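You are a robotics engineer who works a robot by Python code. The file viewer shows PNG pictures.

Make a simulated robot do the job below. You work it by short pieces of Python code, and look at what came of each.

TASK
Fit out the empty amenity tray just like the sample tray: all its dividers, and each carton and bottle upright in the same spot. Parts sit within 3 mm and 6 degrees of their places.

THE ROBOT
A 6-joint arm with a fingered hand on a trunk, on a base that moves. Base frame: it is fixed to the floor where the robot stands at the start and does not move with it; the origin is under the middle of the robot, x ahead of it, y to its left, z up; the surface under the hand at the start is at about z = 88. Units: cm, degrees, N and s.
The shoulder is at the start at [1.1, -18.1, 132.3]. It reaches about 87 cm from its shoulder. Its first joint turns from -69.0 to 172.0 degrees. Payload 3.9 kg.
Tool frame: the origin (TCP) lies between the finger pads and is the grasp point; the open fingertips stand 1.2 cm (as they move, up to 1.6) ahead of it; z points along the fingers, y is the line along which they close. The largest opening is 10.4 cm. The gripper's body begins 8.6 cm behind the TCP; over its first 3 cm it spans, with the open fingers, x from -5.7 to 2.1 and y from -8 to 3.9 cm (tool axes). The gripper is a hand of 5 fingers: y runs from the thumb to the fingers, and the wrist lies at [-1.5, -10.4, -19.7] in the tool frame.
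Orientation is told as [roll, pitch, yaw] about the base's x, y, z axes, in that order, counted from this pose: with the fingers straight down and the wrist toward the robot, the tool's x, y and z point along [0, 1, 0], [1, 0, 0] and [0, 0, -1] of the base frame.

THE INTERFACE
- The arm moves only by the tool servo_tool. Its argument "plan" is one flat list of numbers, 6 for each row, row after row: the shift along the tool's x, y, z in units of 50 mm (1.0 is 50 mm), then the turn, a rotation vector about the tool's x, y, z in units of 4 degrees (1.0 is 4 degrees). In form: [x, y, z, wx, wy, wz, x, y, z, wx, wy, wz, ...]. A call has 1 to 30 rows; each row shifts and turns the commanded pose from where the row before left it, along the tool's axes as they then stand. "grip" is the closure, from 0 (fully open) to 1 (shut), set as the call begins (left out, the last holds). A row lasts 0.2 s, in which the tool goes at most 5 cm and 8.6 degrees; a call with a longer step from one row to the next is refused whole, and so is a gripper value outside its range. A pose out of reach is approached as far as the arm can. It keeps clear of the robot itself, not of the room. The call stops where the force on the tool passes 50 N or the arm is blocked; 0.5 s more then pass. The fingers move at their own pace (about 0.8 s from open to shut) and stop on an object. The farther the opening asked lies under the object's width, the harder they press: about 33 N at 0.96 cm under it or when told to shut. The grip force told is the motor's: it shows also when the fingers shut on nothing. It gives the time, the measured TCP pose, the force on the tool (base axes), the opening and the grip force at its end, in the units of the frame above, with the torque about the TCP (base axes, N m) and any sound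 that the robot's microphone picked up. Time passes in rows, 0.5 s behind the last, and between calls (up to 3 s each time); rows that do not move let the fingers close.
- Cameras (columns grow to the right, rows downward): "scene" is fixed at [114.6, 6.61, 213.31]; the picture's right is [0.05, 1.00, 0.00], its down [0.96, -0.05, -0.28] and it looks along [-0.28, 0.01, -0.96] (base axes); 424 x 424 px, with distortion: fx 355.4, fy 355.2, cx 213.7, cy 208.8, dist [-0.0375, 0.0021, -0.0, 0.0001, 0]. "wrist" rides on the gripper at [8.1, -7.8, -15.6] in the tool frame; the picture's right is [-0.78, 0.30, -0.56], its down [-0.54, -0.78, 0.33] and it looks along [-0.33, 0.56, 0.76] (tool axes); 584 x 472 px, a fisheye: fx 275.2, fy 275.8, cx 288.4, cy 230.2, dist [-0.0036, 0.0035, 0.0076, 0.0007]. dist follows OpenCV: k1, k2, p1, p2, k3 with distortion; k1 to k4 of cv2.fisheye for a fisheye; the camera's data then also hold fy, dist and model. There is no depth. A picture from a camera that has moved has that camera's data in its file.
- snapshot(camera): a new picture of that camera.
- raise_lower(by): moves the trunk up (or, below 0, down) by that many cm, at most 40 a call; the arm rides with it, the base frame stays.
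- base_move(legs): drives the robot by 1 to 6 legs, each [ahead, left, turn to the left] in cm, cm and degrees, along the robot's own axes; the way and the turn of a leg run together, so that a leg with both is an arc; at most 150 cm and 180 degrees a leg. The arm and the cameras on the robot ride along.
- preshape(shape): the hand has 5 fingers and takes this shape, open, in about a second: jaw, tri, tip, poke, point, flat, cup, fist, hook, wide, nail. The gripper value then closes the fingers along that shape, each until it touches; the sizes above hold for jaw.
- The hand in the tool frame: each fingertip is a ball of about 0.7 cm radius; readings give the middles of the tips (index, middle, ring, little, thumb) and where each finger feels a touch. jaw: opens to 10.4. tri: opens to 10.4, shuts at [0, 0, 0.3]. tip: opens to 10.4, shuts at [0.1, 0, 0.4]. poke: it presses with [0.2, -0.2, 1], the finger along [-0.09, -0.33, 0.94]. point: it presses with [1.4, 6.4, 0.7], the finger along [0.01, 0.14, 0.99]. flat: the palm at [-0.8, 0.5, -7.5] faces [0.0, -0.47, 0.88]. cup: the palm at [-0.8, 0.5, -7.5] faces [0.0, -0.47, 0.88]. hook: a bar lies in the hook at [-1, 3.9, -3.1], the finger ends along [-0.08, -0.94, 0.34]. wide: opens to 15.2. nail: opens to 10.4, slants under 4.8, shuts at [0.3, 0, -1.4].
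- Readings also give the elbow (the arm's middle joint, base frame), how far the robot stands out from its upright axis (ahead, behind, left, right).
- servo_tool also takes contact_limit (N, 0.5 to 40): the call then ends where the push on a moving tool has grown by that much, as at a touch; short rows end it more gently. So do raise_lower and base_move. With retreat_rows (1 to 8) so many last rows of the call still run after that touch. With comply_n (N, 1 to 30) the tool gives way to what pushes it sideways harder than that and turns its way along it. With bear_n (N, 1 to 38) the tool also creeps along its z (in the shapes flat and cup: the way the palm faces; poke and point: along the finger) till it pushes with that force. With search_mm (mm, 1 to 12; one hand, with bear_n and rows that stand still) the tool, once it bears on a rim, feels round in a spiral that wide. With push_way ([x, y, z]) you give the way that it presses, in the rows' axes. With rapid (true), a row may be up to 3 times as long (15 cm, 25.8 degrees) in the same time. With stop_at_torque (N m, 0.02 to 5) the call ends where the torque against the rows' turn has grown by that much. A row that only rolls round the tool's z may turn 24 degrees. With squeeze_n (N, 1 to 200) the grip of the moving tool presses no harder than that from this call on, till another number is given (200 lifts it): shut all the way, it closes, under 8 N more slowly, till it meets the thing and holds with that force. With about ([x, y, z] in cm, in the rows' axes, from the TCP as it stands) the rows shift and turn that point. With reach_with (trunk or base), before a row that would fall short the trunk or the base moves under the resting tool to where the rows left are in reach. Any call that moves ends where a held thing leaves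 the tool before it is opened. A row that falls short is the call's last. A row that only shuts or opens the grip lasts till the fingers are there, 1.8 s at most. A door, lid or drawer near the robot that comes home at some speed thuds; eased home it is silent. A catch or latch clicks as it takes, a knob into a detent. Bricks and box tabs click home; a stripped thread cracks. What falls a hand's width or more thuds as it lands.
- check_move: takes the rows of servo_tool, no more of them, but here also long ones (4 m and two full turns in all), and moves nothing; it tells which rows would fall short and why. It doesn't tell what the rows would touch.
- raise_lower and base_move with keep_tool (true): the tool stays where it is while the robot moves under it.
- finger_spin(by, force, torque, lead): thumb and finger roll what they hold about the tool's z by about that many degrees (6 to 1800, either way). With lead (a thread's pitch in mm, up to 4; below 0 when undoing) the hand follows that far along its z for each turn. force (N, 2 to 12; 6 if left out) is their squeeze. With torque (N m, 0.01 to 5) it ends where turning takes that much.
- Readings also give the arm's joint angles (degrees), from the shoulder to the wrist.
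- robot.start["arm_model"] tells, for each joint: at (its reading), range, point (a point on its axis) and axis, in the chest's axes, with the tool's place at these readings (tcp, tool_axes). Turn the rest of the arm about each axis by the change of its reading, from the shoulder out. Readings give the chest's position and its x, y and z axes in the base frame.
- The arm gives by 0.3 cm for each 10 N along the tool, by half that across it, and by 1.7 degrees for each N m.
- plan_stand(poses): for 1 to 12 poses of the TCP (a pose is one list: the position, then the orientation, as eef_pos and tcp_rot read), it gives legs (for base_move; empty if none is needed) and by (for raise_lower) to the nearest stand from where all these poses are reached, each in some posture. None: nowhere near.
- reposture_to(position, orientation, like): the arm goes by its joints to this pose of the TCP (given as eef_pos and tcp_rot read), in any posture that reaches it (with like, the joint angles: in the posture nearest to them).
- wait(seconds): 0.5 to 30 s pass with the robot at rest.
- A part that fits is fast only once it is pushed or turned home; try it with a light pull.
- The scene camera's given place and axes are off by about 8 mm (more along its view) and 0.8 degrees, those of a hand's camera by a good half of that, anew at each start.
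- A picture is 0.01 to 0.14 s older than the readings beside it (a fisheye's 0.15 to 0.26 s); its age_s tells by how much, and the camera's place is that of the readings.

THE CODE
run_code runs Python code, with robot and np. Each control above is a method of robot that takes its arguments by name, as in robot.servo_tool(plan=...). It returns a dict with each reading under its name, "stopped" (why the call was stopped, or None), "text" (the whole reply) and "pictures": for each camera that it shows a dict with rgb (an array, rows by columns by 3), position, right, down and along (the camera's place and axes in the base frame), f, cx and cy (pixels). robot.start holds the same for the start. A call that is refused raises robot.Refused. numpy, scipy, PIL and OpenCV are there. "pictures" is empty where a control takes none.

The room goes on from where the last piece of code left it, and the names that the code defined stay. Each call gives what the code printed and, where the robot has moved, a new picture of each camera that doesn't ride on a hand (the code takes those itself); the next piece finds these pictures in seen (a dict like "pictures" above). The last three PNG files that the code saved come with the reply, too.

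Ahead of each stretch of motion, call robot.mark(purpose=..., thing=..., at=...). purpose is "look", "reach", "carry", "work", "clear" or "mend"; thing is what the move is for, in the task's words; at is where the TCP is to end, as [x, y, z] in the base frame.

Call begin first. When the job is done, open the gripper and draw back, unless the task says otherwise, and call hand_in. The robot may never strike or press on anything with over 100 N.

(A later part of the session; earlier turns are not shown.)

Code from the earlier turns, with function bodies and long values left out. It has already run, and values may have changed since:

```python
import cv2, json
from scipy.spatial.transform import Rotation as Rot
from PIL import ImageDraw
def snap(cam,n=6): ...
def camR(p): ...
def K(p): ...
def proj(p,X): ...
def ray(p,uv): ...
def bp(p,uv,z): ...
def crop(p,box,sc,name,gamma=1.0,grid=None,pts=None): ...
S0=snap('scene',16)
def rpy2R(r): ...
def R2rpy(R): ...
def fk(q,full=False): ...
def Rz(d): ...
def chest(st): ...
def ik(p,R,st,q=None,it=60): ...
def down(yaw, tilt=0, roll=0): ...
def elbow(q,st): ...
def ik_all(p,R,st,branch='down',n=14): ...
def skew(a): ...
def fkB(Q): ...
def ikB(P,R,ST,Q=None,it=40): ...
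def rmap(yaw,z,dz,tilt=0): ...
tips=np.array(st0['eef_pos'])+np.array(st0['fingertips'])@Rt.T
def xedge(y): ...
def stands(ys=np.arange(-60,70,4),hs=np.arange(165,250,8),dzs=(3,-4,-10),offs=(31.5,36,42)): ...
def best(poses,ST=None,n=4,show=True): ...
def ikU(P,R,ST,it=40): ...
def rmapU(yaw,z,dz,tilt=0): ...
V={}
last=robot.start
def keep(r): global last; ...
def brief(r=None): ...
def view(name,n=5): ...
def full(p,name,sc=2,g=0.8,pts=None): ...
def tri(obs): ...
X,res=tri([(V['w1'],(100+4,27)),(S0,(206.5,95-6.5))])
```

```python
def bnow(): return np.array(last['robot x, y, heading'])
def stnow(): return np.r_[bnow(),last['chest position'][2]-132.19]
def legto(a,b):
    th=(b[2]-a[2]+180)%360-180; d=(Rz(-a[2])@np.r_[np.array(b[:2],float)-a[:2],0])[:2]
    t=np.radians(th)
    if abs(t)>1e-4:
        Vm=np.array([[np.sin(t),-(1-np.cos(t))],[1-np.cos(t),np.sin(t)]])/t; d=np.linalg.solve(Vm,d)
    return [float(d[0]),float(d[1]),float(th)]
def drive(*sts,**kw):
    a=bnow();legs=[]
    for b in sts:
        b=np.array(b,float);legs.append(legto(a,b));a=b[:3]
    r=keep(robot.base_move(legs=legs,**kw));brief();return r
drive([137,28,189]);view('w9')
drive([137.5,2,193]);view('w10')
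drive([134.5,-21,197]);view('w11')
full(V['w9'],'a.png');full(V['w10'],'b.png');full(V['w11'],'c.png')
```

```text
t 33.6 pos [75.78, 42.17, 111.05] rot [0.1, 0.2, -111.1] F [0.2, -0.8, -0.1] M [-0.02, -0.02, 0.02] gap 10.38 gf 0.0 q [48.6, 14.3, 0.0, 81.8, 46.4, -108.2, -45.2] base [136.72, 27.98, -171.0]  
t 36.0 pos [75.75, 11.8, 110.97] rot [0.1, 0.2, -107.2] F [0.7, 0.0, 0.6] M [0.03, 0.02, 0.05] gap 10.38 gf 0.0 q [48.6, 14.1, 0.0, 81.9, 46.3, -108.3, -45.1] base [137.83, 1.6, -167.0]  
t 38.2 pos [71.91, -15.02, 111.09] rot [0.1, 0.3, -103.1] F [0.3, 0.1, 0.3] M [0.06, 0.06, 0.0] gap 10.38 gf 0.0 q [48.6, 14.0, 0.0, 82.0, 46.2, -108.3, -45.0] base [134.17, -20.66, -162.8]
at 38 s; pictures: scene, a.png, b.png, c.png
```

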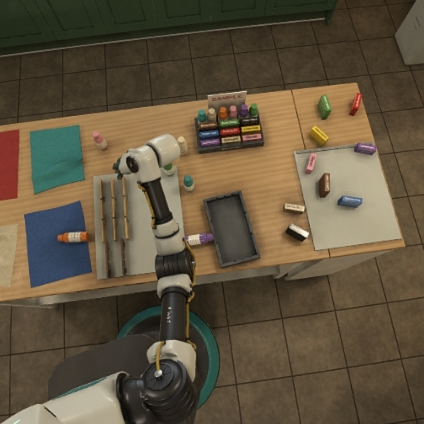

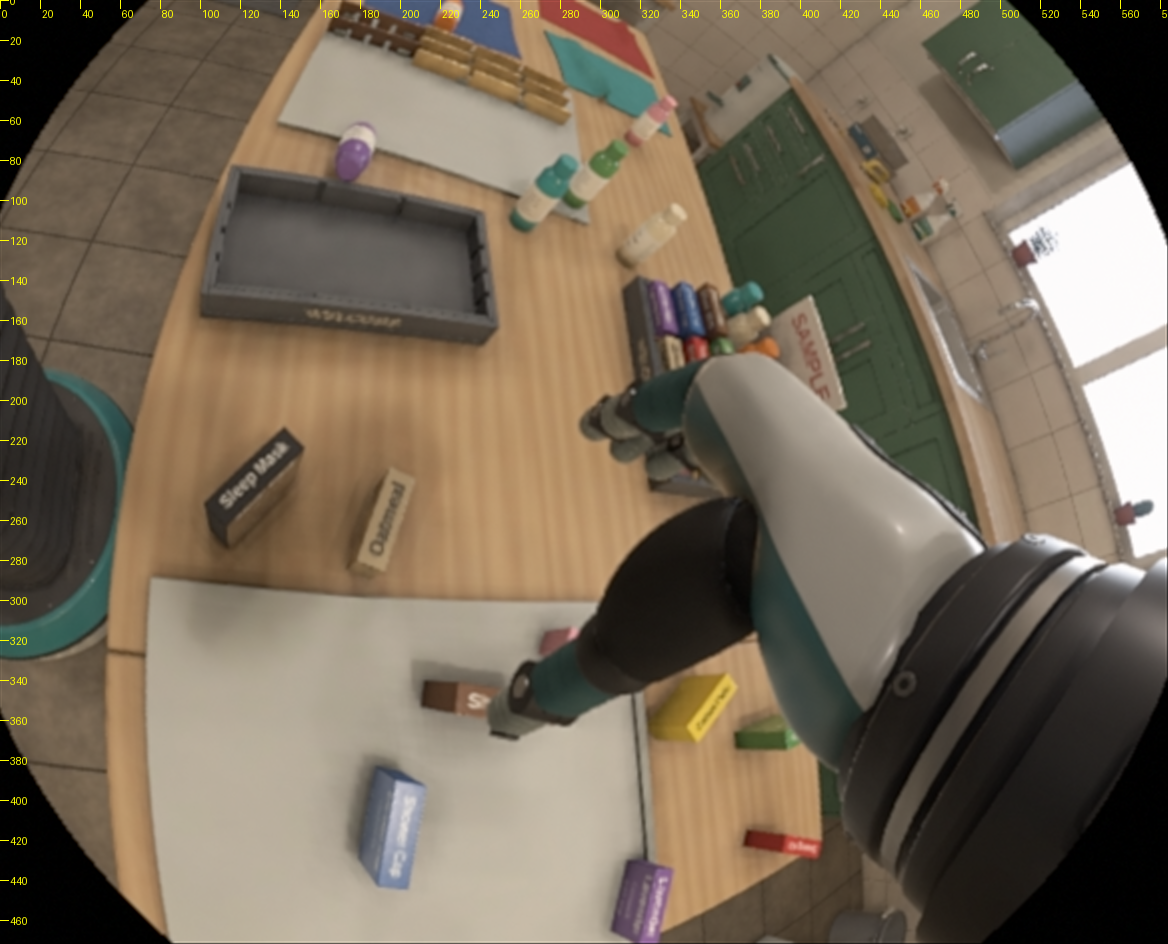

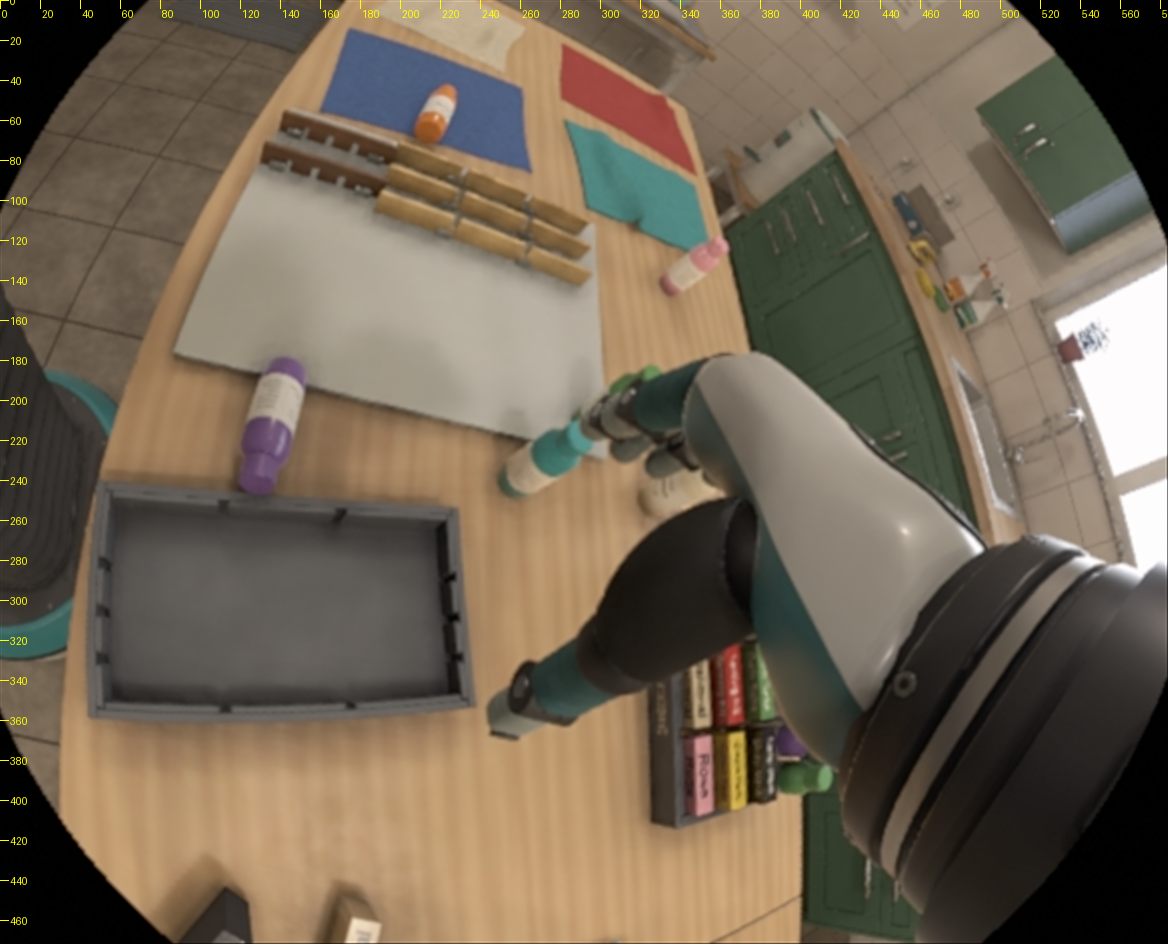

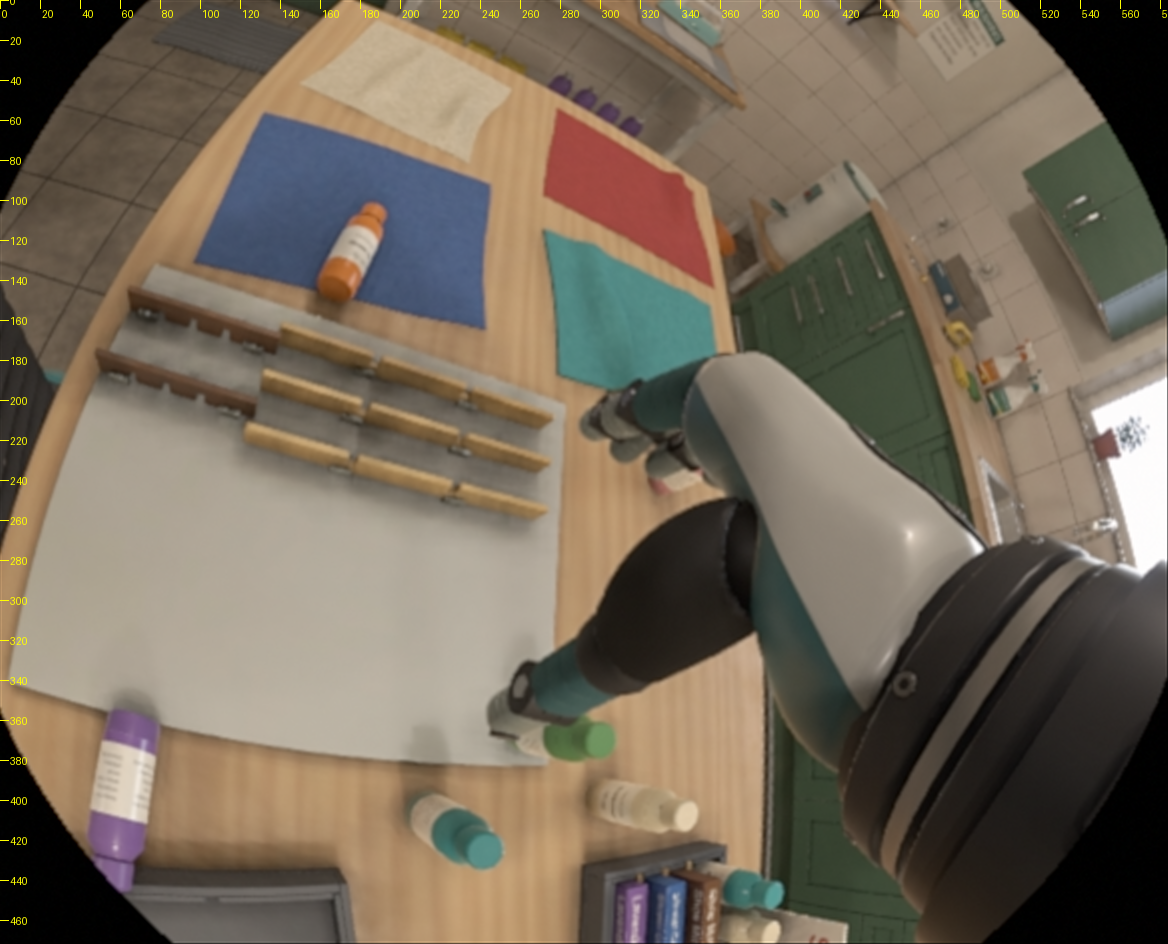

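```python
from scipy.optimize import least_squares
from scipy.ndimage import map_coordinates, gaussian_filter
V['s0']=S0
HM=np.zeros((472,584),np.uint8)
cv2.fillPoly(HM,[np.array([(288,205),(300,195),(318,188),(345,178),(380,174),(420,210),(495,272),(520,266),(584,283),(584,472),(455,472),(420,415),(418,385),(385,350),(377,317),(345,335),(310,349),(285,365),(255,371),(243,360),(245,345),(265,328),(288,317),(305,285),(335,258),(360,248),(350,238),(325,241),(305,230),(290,218)])],1)
HM=cv2.dilate(HM,np.ones((9,9),np.uint8))
yy,xx=np.mgrid[:472,:584];VIG=(np.hypot(xx-288.4,yy-230.2)>308)|(xx<3)|(yy<3)|(xx>580)|(yy>468)
for k,p in V.items(): p['mask']=(HM>0)|VIG if k!='s0' else np.zeros((424,424),bool)
PAR={'mount':np.array([0.4,0,0,0,0,0.]),'scene':np.array([0,0,0,0.9,0,0.])}
SIG={'mount':np.array([.5,.5,.5,.6,.6,.6]),'scene':np.array([1,1,1.5,1,1,1.])};MEAN={'mount':np.zeros(6),'scene':np.zeros(6)}
def cam(k,par=None):
    par=par or PAR;p=V[k];c=dict(p);R=camR(p)
    m=par['scene'] if p['model']!='fisheye' else par['mount']
    pos=p['position']+R@m[:3];R=R@Rot.from_rotvec(np.radians(m[3:])).as_matrix()
    d=par.get('v_'+k)
    if d is not None:
        Rd=Rot.from_rotvec(np.radians(d[3:])).as_matrix();pos=p['tcp']+Rd@(pos-p['tcp'])+d[:3];R=Rd@R
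    c['position']=pos;c['right'],c['down'],c['along']=R.T;return c
def addpar(n,v,s):
    PAR[n]=np.array(v,float);MEAN[n]=np.array(v,float);SIG[n]=np.broadcast_to(np.array(s,float),PAR[n].shape).copy()
OBJ={}
UP=np.array([0,0,1.])
def rect_edges(x,y,a,L,W,z):
    R=Rz(a);c=np.array([x,y,z]);P=[c+R@np.array([sx*L/2,sy*W/2,0]) for sx,sy in((1,1),(-1,1),(-1,-1),(1,-1))]
    return [[P[i],P[(i+1)%4]] for i in range(4)],[R@np.array(n,float) for n in((0,1,0),(-1,0,0),(0,-1,0),(1,0,0))]
def box_edges(x,y,a,L,W,z0,z1,bottom=True,vert=True):
    T,N=rect_edges(x,y,a,L,W,z1);B,_=rect_edges(x,y,a,L,W,z0);E=[];NN=[]
    for i in range(4): E.append(T[i]);NN.append([UP,N[i]])
    if vert:
        for i in range(4): E.append([T[i][1],B[i][1]]);NN.append([N[i],N[(i+1)%4]])
    if bottom:
        for i in range(4): E.append(B[i]);NN.append([N[i],N[i]])
    return np.array(E),np.array(NN)
def matobj(n):
    def f(par):
        x,y,a,L,W,z=par[n];E,N=rect_edges(x,y,a,L,W,z);return np.array(E),np.array([[UP,UP]]*4)
    return f
def prep(k):
    p=V[k]
    if 'sm' not in p: p['sm']=[gaussian_filter(np.sqrt(p['rgb'][...,i]/255.+0.02)*255,0.5) for i in range(3)]
    return p['sm']
def measure(k,o,rad,step=5,thr=3.0,endm=2.5,sel=None):
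    c=cam(k);E,NN=OBJ[o](PAR);sm=prep(k);mask=V[k]['mask'];out=[]
    for i,((A,B),nn) in enumerate(zip(E,NN)):
        if sel is not None and i not in sel: continue
        d=c['position']-(A+B)/2;d/=np.linalg.norm(d)
        if (nn@d).max()<0.06: continue
        if min(-(A-c['position'])@-c['along'],-(B-c['position'])@-c['along'])<-5: continue
        tt=np.linspace(0,1,21);uv=proj(c,A+tt[:,None]*(B-A));cl=np.r_[0,np.cumsum(np.linalg.norm(np.diff(uv,axis=0),axis=1))]
        if cl[-1]<2*endm+1: continue
        ts=np.interp(np.linspace(endm,cl[-1]-endm,max(2,int(cl[-1]/step))),cl,tt)
        X=A+ts[:,None]*(B-A);uv=proj(c,X);tg=proj(c,X+0.001*(B-A))-uv;tg/=np.linalg.norm(tg,axis=1)[:,None];nr=np.c_[-tg[:,1],tg[:,0]]
        H,Wd=mask.shape;iu=np.round(uv).astype(int);ok=(iu[:,0]>=0)&(iu[:,0]<Wd)&(iu[:,1]>=0)&(iu[:,1]<H)
        ok[ok]=~mask[iu[ok,1],iu[ok,0]]
        if not ok.any(): continue
        ts,uv,tg,nr=ts[ok],uv[ok],tg[ok],nr[ok]
        s=np.arange(-rad-0.75,rad+0.76,0.25)
        G=uv[:,None,None]+s[None,:,None,None]*nr[:,None,None]+np.array([-1.2,0,1.2])[None,None,:,None]*tg[:,None,None]
        pr=np.stack([map_coordinates(ch,[G[...,1],G[...,0]],order=1,mode='nearest').mean(2) for ch in sm],-1)
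        g=np.linalg.norm(pr[:,4:]-pr[:,:-4],axis=-1);sc=s[2:-2]
        for j in range(len(ts)):
            gj=g[j];lm=np.where((gj[1:-1]>=gj[:-2])&(gj[1:-1]>gj[2:])&(gj[1:-1]>thr))[0]+1
            if len(lm)==0: continue
            b=lm[np.argmax(gj[lm]*np.exp(-0.5*(sc[lm]/(0.8*rad))**2))]
            w=np.clip(gj-0.75*gj[b],0,None)*(np.abs(sc-sc[b])<1.1);s0=(w*sc).sum()/w.sum()
            out.append([i,ts[j],*(uv[j]+s0*nr[j]),*nr[j],gj[b]])
    return np.array(out)
def solve(pairs,free,rad,iters=3,sig=0.4,verbose=True,extra=None,**kw):
    global MEAS
    for it in range(iters):
        MEAS={(k,o):measure(k,o,rad,**kw) for k,o in pairs};MEAS={a:m for a,m in MEAS.items() if len(m)}
        x0=np.concatenate([PAR[n] for n in free]);ix=np.cumsum([0]+[len(PAR[n]) for n in free])
        mu=np.concatenate([MEAN[n] for n in free]);sg=np.concatenate([SIG[n] for n in free])
        def raw(x):
            par=dict(PAR);par.update({n:x[ix[i]:ix[i+1]] for i,n in enumerate(free)})
            cs={k:cam(k,par) for k in {k for k,o in MEAS}};Es={o:OBJ[o](par)[0] for o in {o for k,o in MEAS}};r=[]
            for (k,o),m in MEAS.items():
                E=Es[o][m[:,0].astype(int)];X=E[:,0]+m[:,1:2]*(E[:,1]-E[:,0]);r.append(((proj(cs[k],X)-m[:,2:4])*m[:,4:6]).sum(1))
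            return r,par
        def f(x):
            r,par=raw(x);r=np.concatenate(r)/sig;r=np.sign(r)*np.sqrt(np.log1p(r*r))*0.6
            return np.r_[r,(x-mu)/sg,extra(par) if extra else []]
        S=least_squares(f,x0,x_scale=np.minimum(sg,1),max_nfev=12)
        rr,par=raw(S.x);PAR.update({n:par[n].copy() for n in free})
    if verbose:
        sd=np.sqrt(np.diag(np.linalg.pinv(S.jac.T@S.jac)))
        a=np.concatenate(rr);print('n',len(a),'mad px %.2f'%np.median(np.abs(a)))
        for i,n in enumerate(free):
            if verbose>1 or not n.startswith('v_'): print(' ',n,PAR[n].round(3),'+-',sd[ix[i]:ix[i+1]].round(2))
    return dict(zip(MEAS,rr))
def overlay(k,objs,box,sc,name,g=0.7,meas=False):
    c=cam(k);I=crop(V[k],box,sc,None,g,10 if sc>=4 else 20);D=ImageDraw.Draw(I)
    for o in objs:
        E,NN=OBJ[o](PAR)
        for (A,B),nn in zip(E,NN):
            d=c['position']-(A+B)/2
            if (nn@d).max()<0: continue
            if (A-c['position'])@c['along']<0: continue
            uv=(proj(c,A+np.linspace(0,1,12)[:,None]*(B-A))-box[:2])*sc;D.line([tuple(u) for u in uv],fill=(0,255,255),width=1)
        if meas and (k,o) in MEAS:
            for u in (MEAS[k,o][:,2:4]-box[:2])*sc: D.ellipse([u[0]-1.5,u[1]-1.5,u[0]+1.5,u[1]+1.5],fill='red')
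    if name: I.save(name)
    return I
c=cam('s0');print(proj(c,tips))
def initrect(P):
    P=np.array(P);c=P.mean(0);d=(P[3]+P[2]-P[0]-P[1])/2;e=(P[1]+P[2]-P[0]-P[3])/2
    return [c[0],c[1],np.degrees(np.arctan2(d[1],d[0])),np.linalg.norm(d),np.linalg.norm(e),c[2]]
addpar('mat1',initrect(bp(c,[(93,175.5),(176.5,165.3),(187.7,267),(97,279)],88.3)),2)
addpar('mat2',initrect(bp(c,[(293.5,150.5),(372.5,142),(401,238),(314.5,250)],88.3)),2)
print(PAR)
OBJ['mat1']=matobj('mat1');OBJ['mat2']=matobj('mat2')
overlay('w11',['mat1'],(0,0,584,472),2,'a.png');overlay('w7',['mat2'],(0,0,584,472),2,'b.png');overlay('w1',['mat1','mat2'],(0,0,584,472),2,'c.png')
```

```text
[[ 87.32 133.66]
 [ 82.47 134.26]
 [ 77.1  134.21]
 [ 70.54 130.81]
 [ 87.61 103.82]]
{'mount': array([0.4, 0. , 0. , 0. , 0. , 0. ]), 'scene': array([0. , 0. , 0. , 0.9, 0. , 0. ]), 'mat1': array([ 78.84, -19.14,   4.74,  39.21,  31.93,  88.3 ]), 'mat2': array([72.43, 58.17,  4.61, 39.22, 32.05, 88.3 ])}
at 38 s; pictures: a.png, b.png, c.png
```

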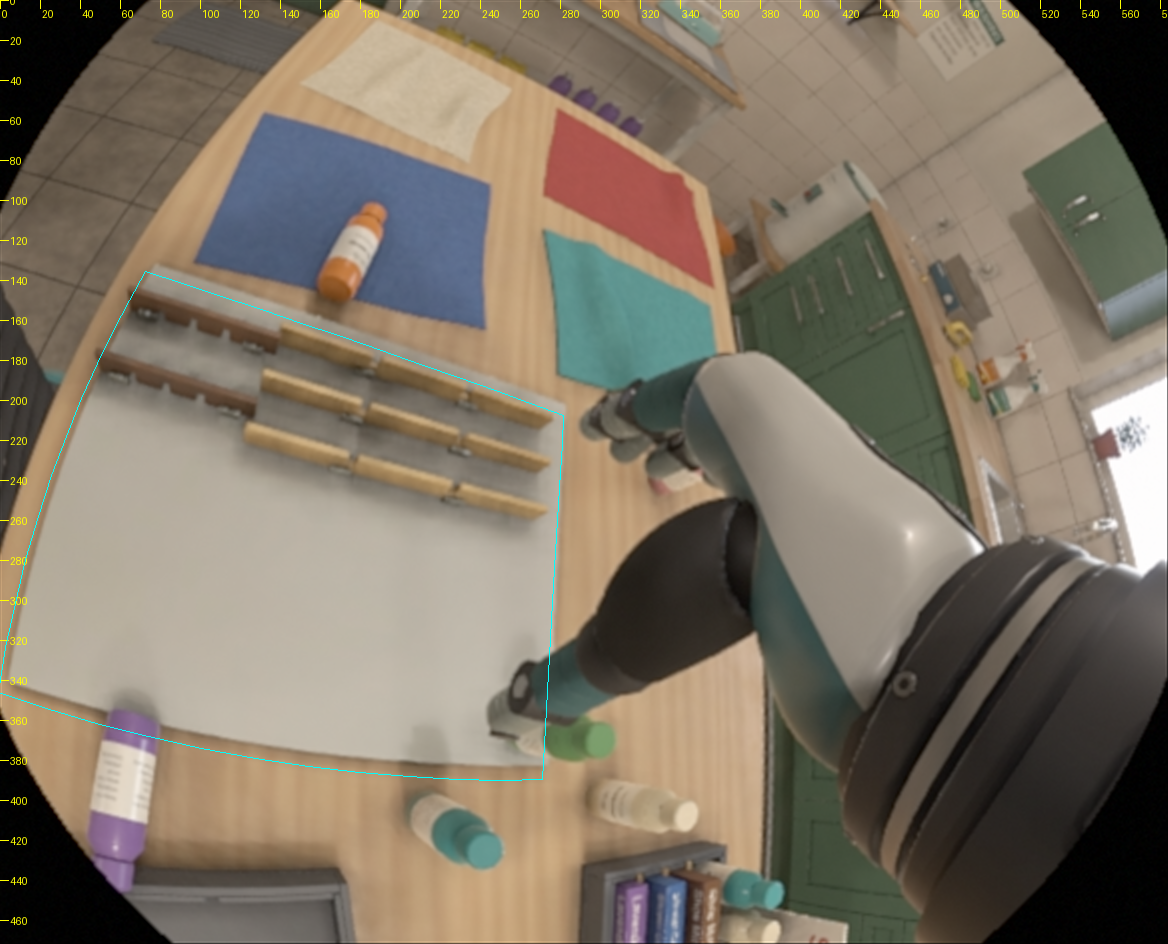

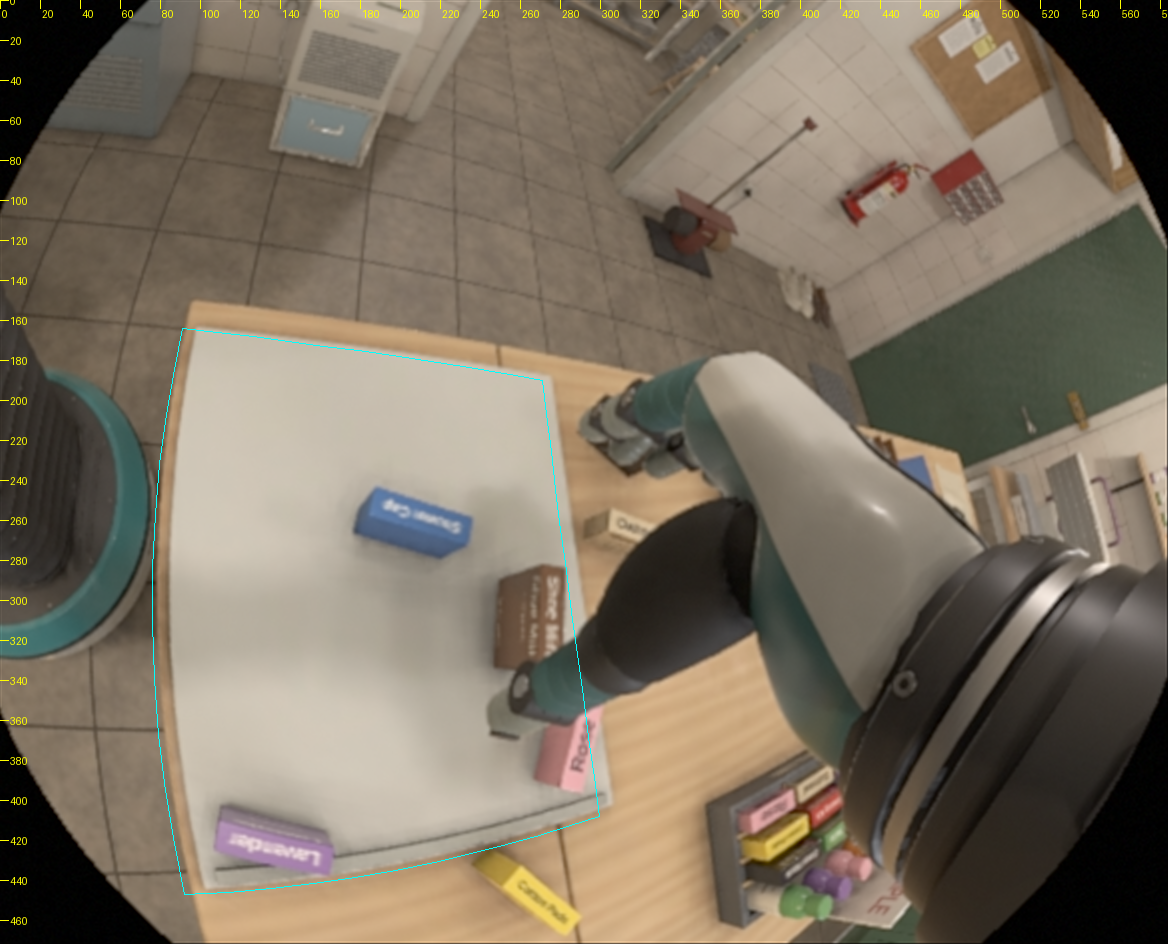

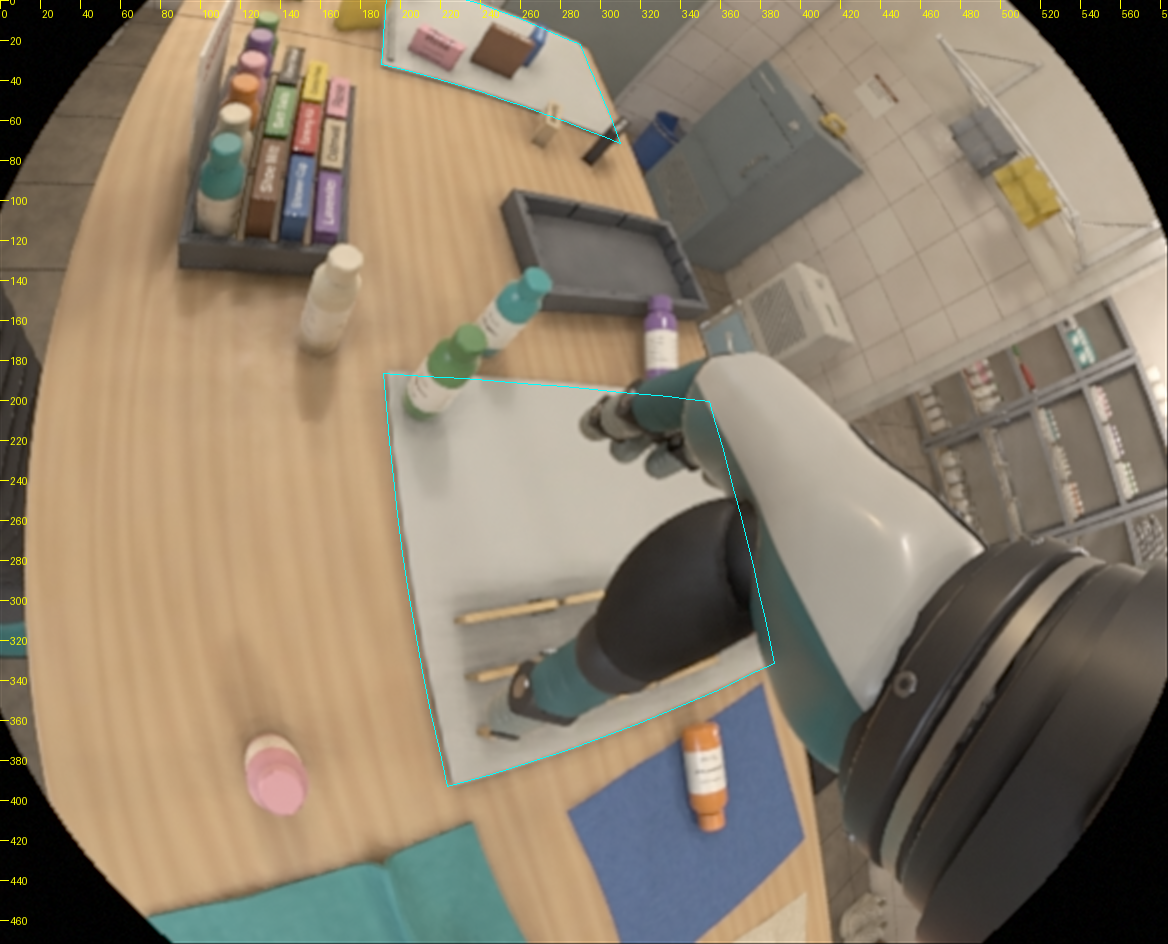

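```python
crop(V['w10'],(35,230,245,370),7,'a.png',0.55,10)
crop(V['w9'],(90,0,300,180),7,'b.png',0.55,10)
crop(V['w11'],(40,130,290,270),6,'c.png',0.7,10)
```

```text
at 38 s; pictures: a.png, b.png, c.png
```

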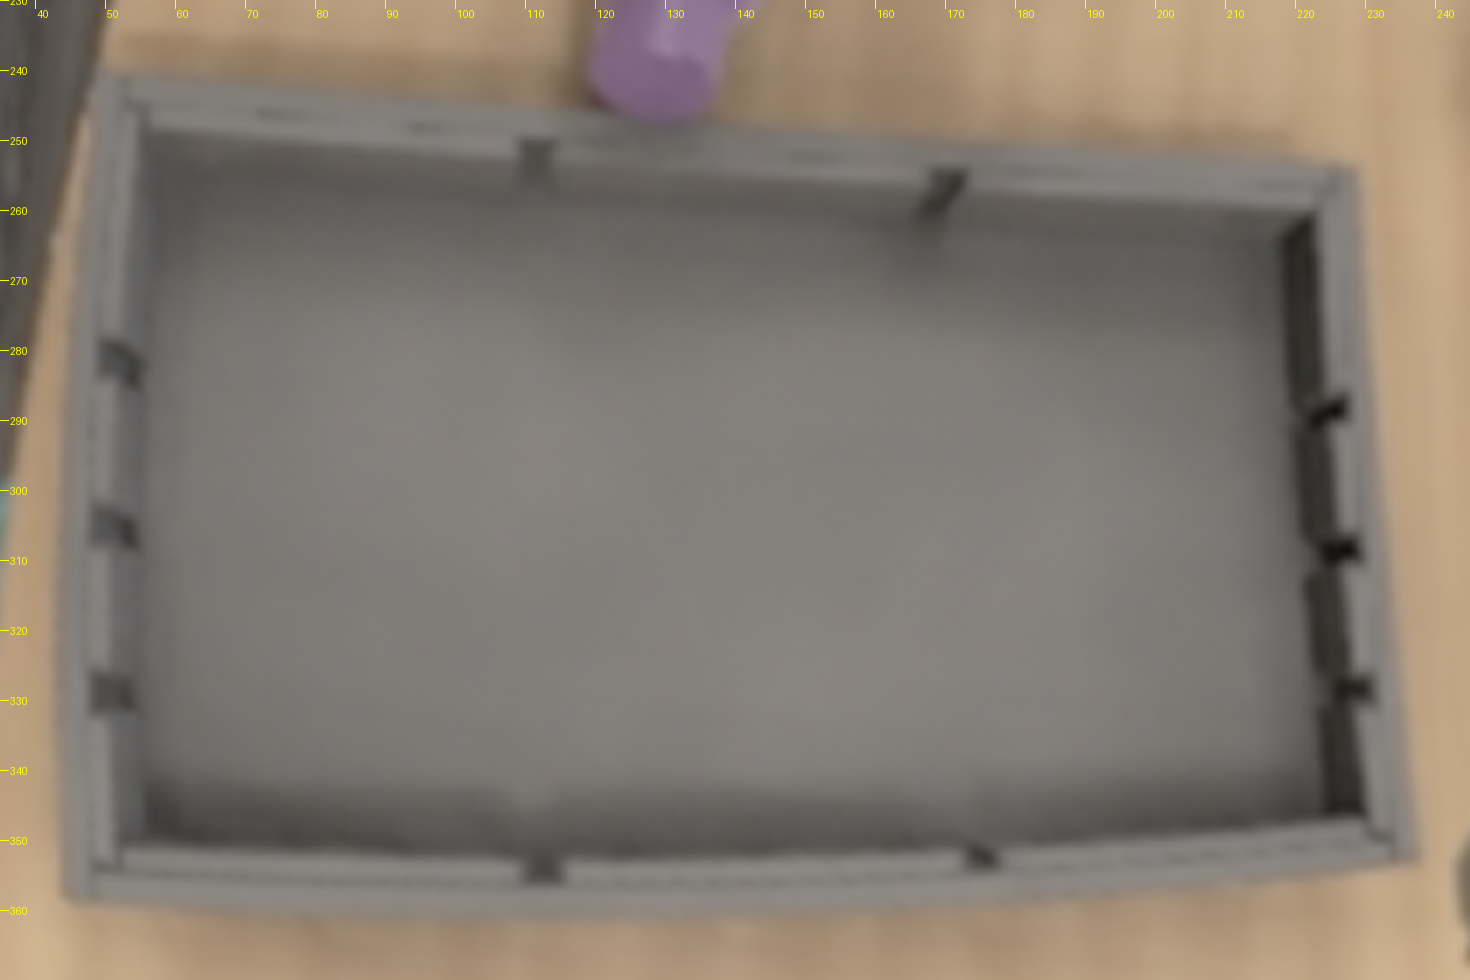

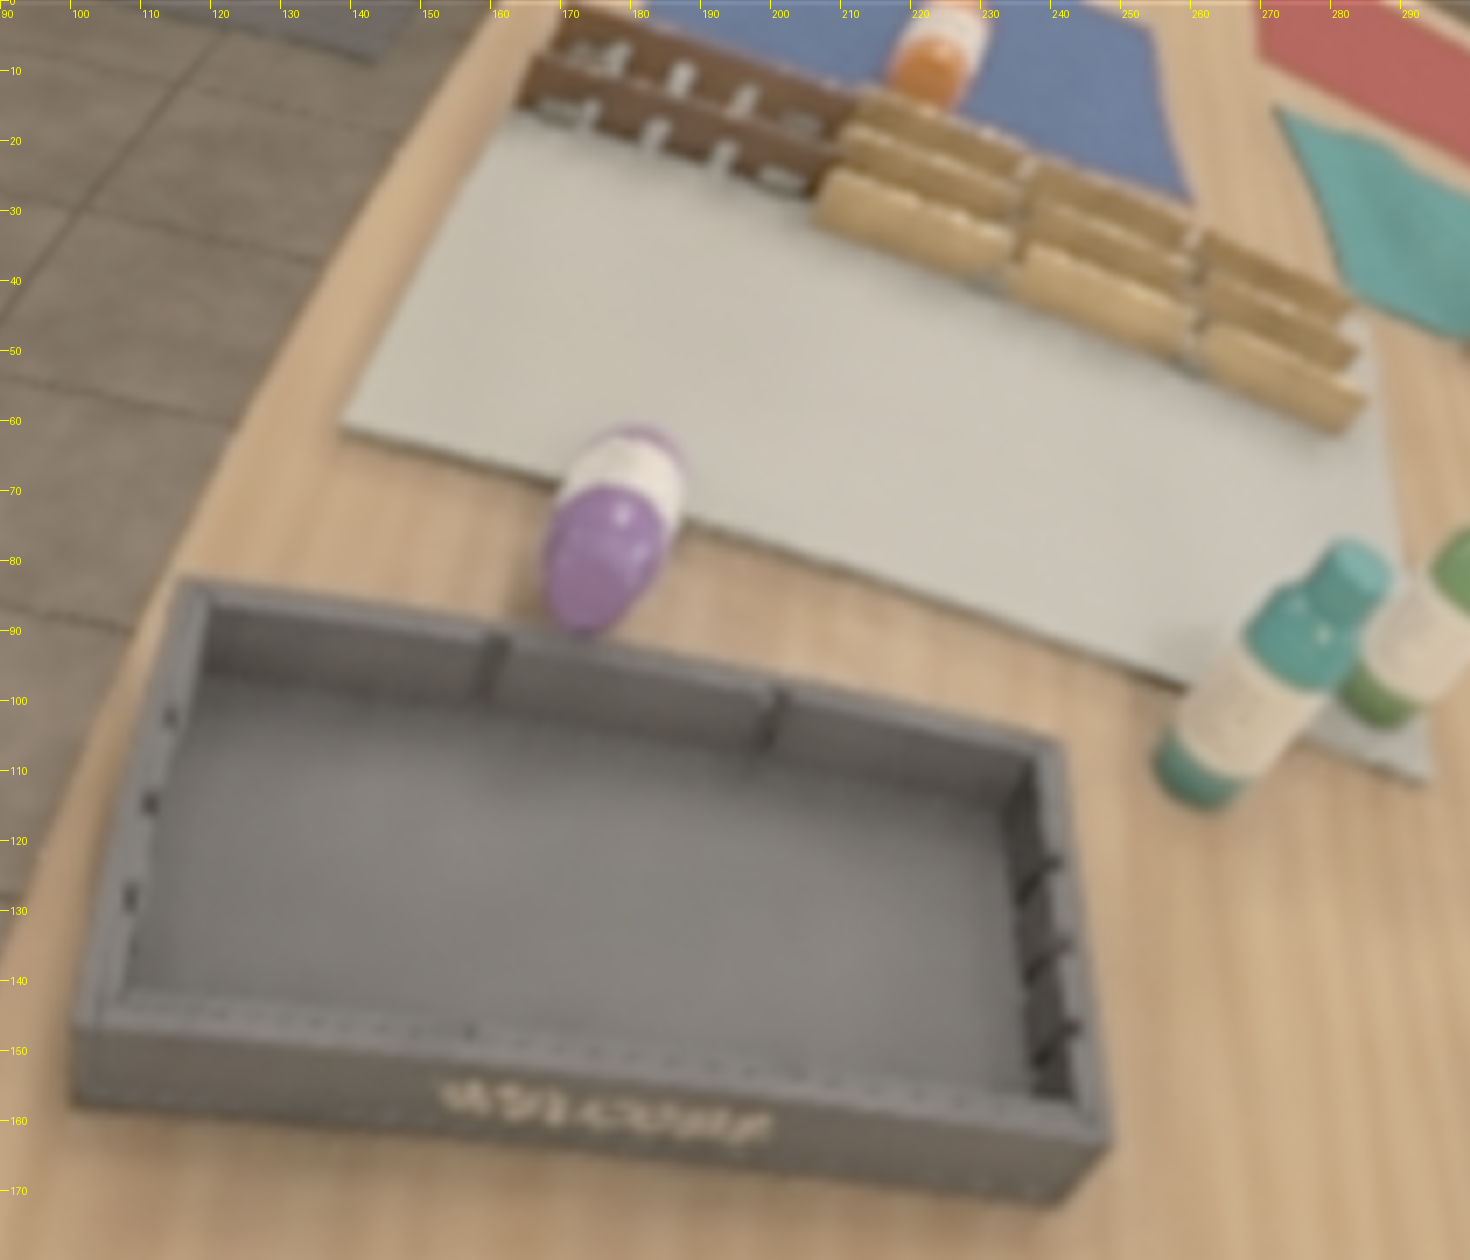

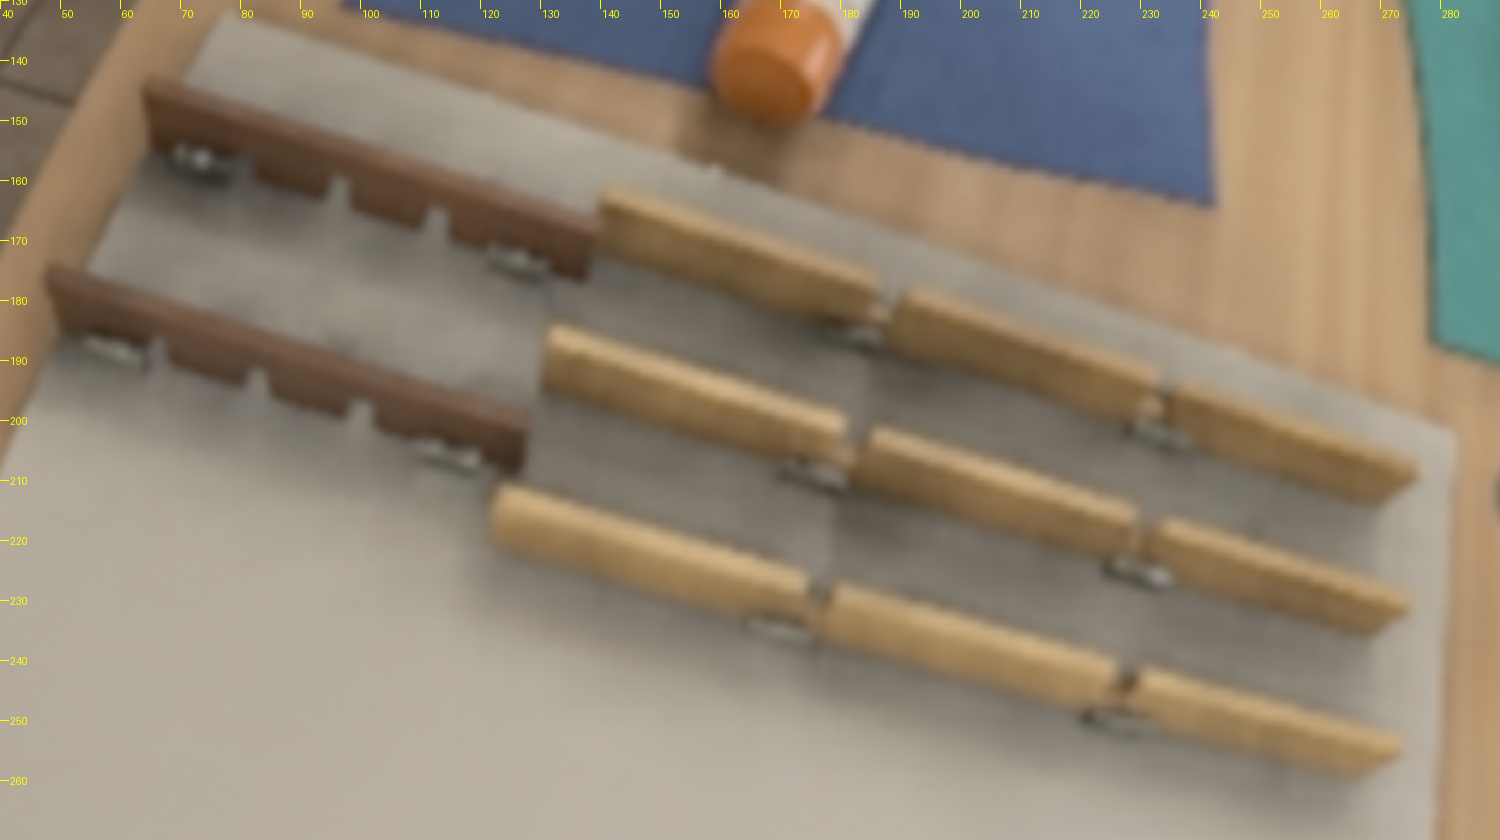

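```python
c10=cam('w10');c9=cam('w9')
Xs=[tri([(c10,a),(c9,b)])[0] for a,b in [((228.7,253.8),(241.3,105.5)),((237.8,352.7),(248.8,163)),((44,358.3),(100,146.5)),((49.3,240.3),(115.5,82.3))]]
print(np.array(Xs))
t0=initrect(Xs);print(t0)
addpar('tray',t0[:3],[1,1,2]);addpar('trayD',[t0[3],t0[4],t0[5]],.5);addpar('zt',[88.],0.5)
def trayobj(n):
    def f(par):
        x,y,a=par[n];L,W,z=par['trayD'];E,N=box_edges(x,y,a,L,W,par['zt'][0],z,bottom=False)
        return E,N
    return f
OBJ['tray']=trayobj('tray')
addpar('samp',[45.4,15.2,-85.3],[1,1,2]);OBJ['samp']=trayobj('samp')
WV=[k for k in V if k!='s0']
pairs=[(k,'mat1') for k in ['s0','w0','w1','w2','w9','w10','w11']]+[(k,'tray') for k in ['s0','w1','w2','w3','w9','w10','w11','w6']]
_=solve(pairs,['mount','scene','mat1','tray','trayD'],5,iters=3)
_=solve(pairs,['mount','scene','mat1','tray','trayD'],2,iters=2)
overlay('w10',['mat1','tray','samp'],(0,0,584,472),2,'a.png');overlay('w7',['mat2','samp'],(0,0,584,472),2,'b.png');overlay('w3',['mat1','mat2','tray','samp'],(0,0,584,472),2,'c.png')
```

```text
[[73.05  3.44 90.99]
 [70.13 17.25 91.2 ]
 [94.73 22.59 90.96]
 [97.7   8.63 90.76]]
[np.float64(83.90162539115713), np.float64(12.978129288259213), np.float64(12.07383689459221), np.float64(25.181843490915725), np.float64(14.199160886319198), np.float64(90.97961375903407)]
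n 1110 mad px 0.29
  mount [ 0.1   0.66 -0.27 -0.12  0.19  0.61] +- [0.19 0.12 0.26 0.04 0.05 0.03]
  scene [-0.52 -0.31  0.39  0.81  0.01  0.17] +- [0.78 0.71 0.45 0.31 0.35 0.14]
  mat1 [ 78.64 -19.69   4.62  39.02  31.98  88.24] +- [0.02 0.01 0.05 0.04 0.03 0.34]
  tray [83.96 13.63 11.48] +- [0.02 0.02 0.08]
  trayD [25.27 14.27 91.05] +- [0.03 0.02 0.34]
n 1084 mad px 0.24
  mount [ 0.13  0.7  -0.26 -0.08  0.16  0.57] +- [0.19 0.12 0.26 0.03 0.05 0.03]
  scene [-0.71 -0.55  0.43  0.71  0.09  0.08] +- [0.74 0.69 0.42 0.31 0.33 0.12]
  mat1 [ 78.67 -19.68   4.67  38.94  32.    88.22] +- [0.01 0.01 0.05 0.03 0.03 0.34]
  tray [83.92 13.66 11.53] +- [0.02 0.02 0.08]
  trayD [25.24 14.28 91.06] +- [0.03 0.02 0.34]
at 38 s; pictures: a.png, b.png, c.png
```

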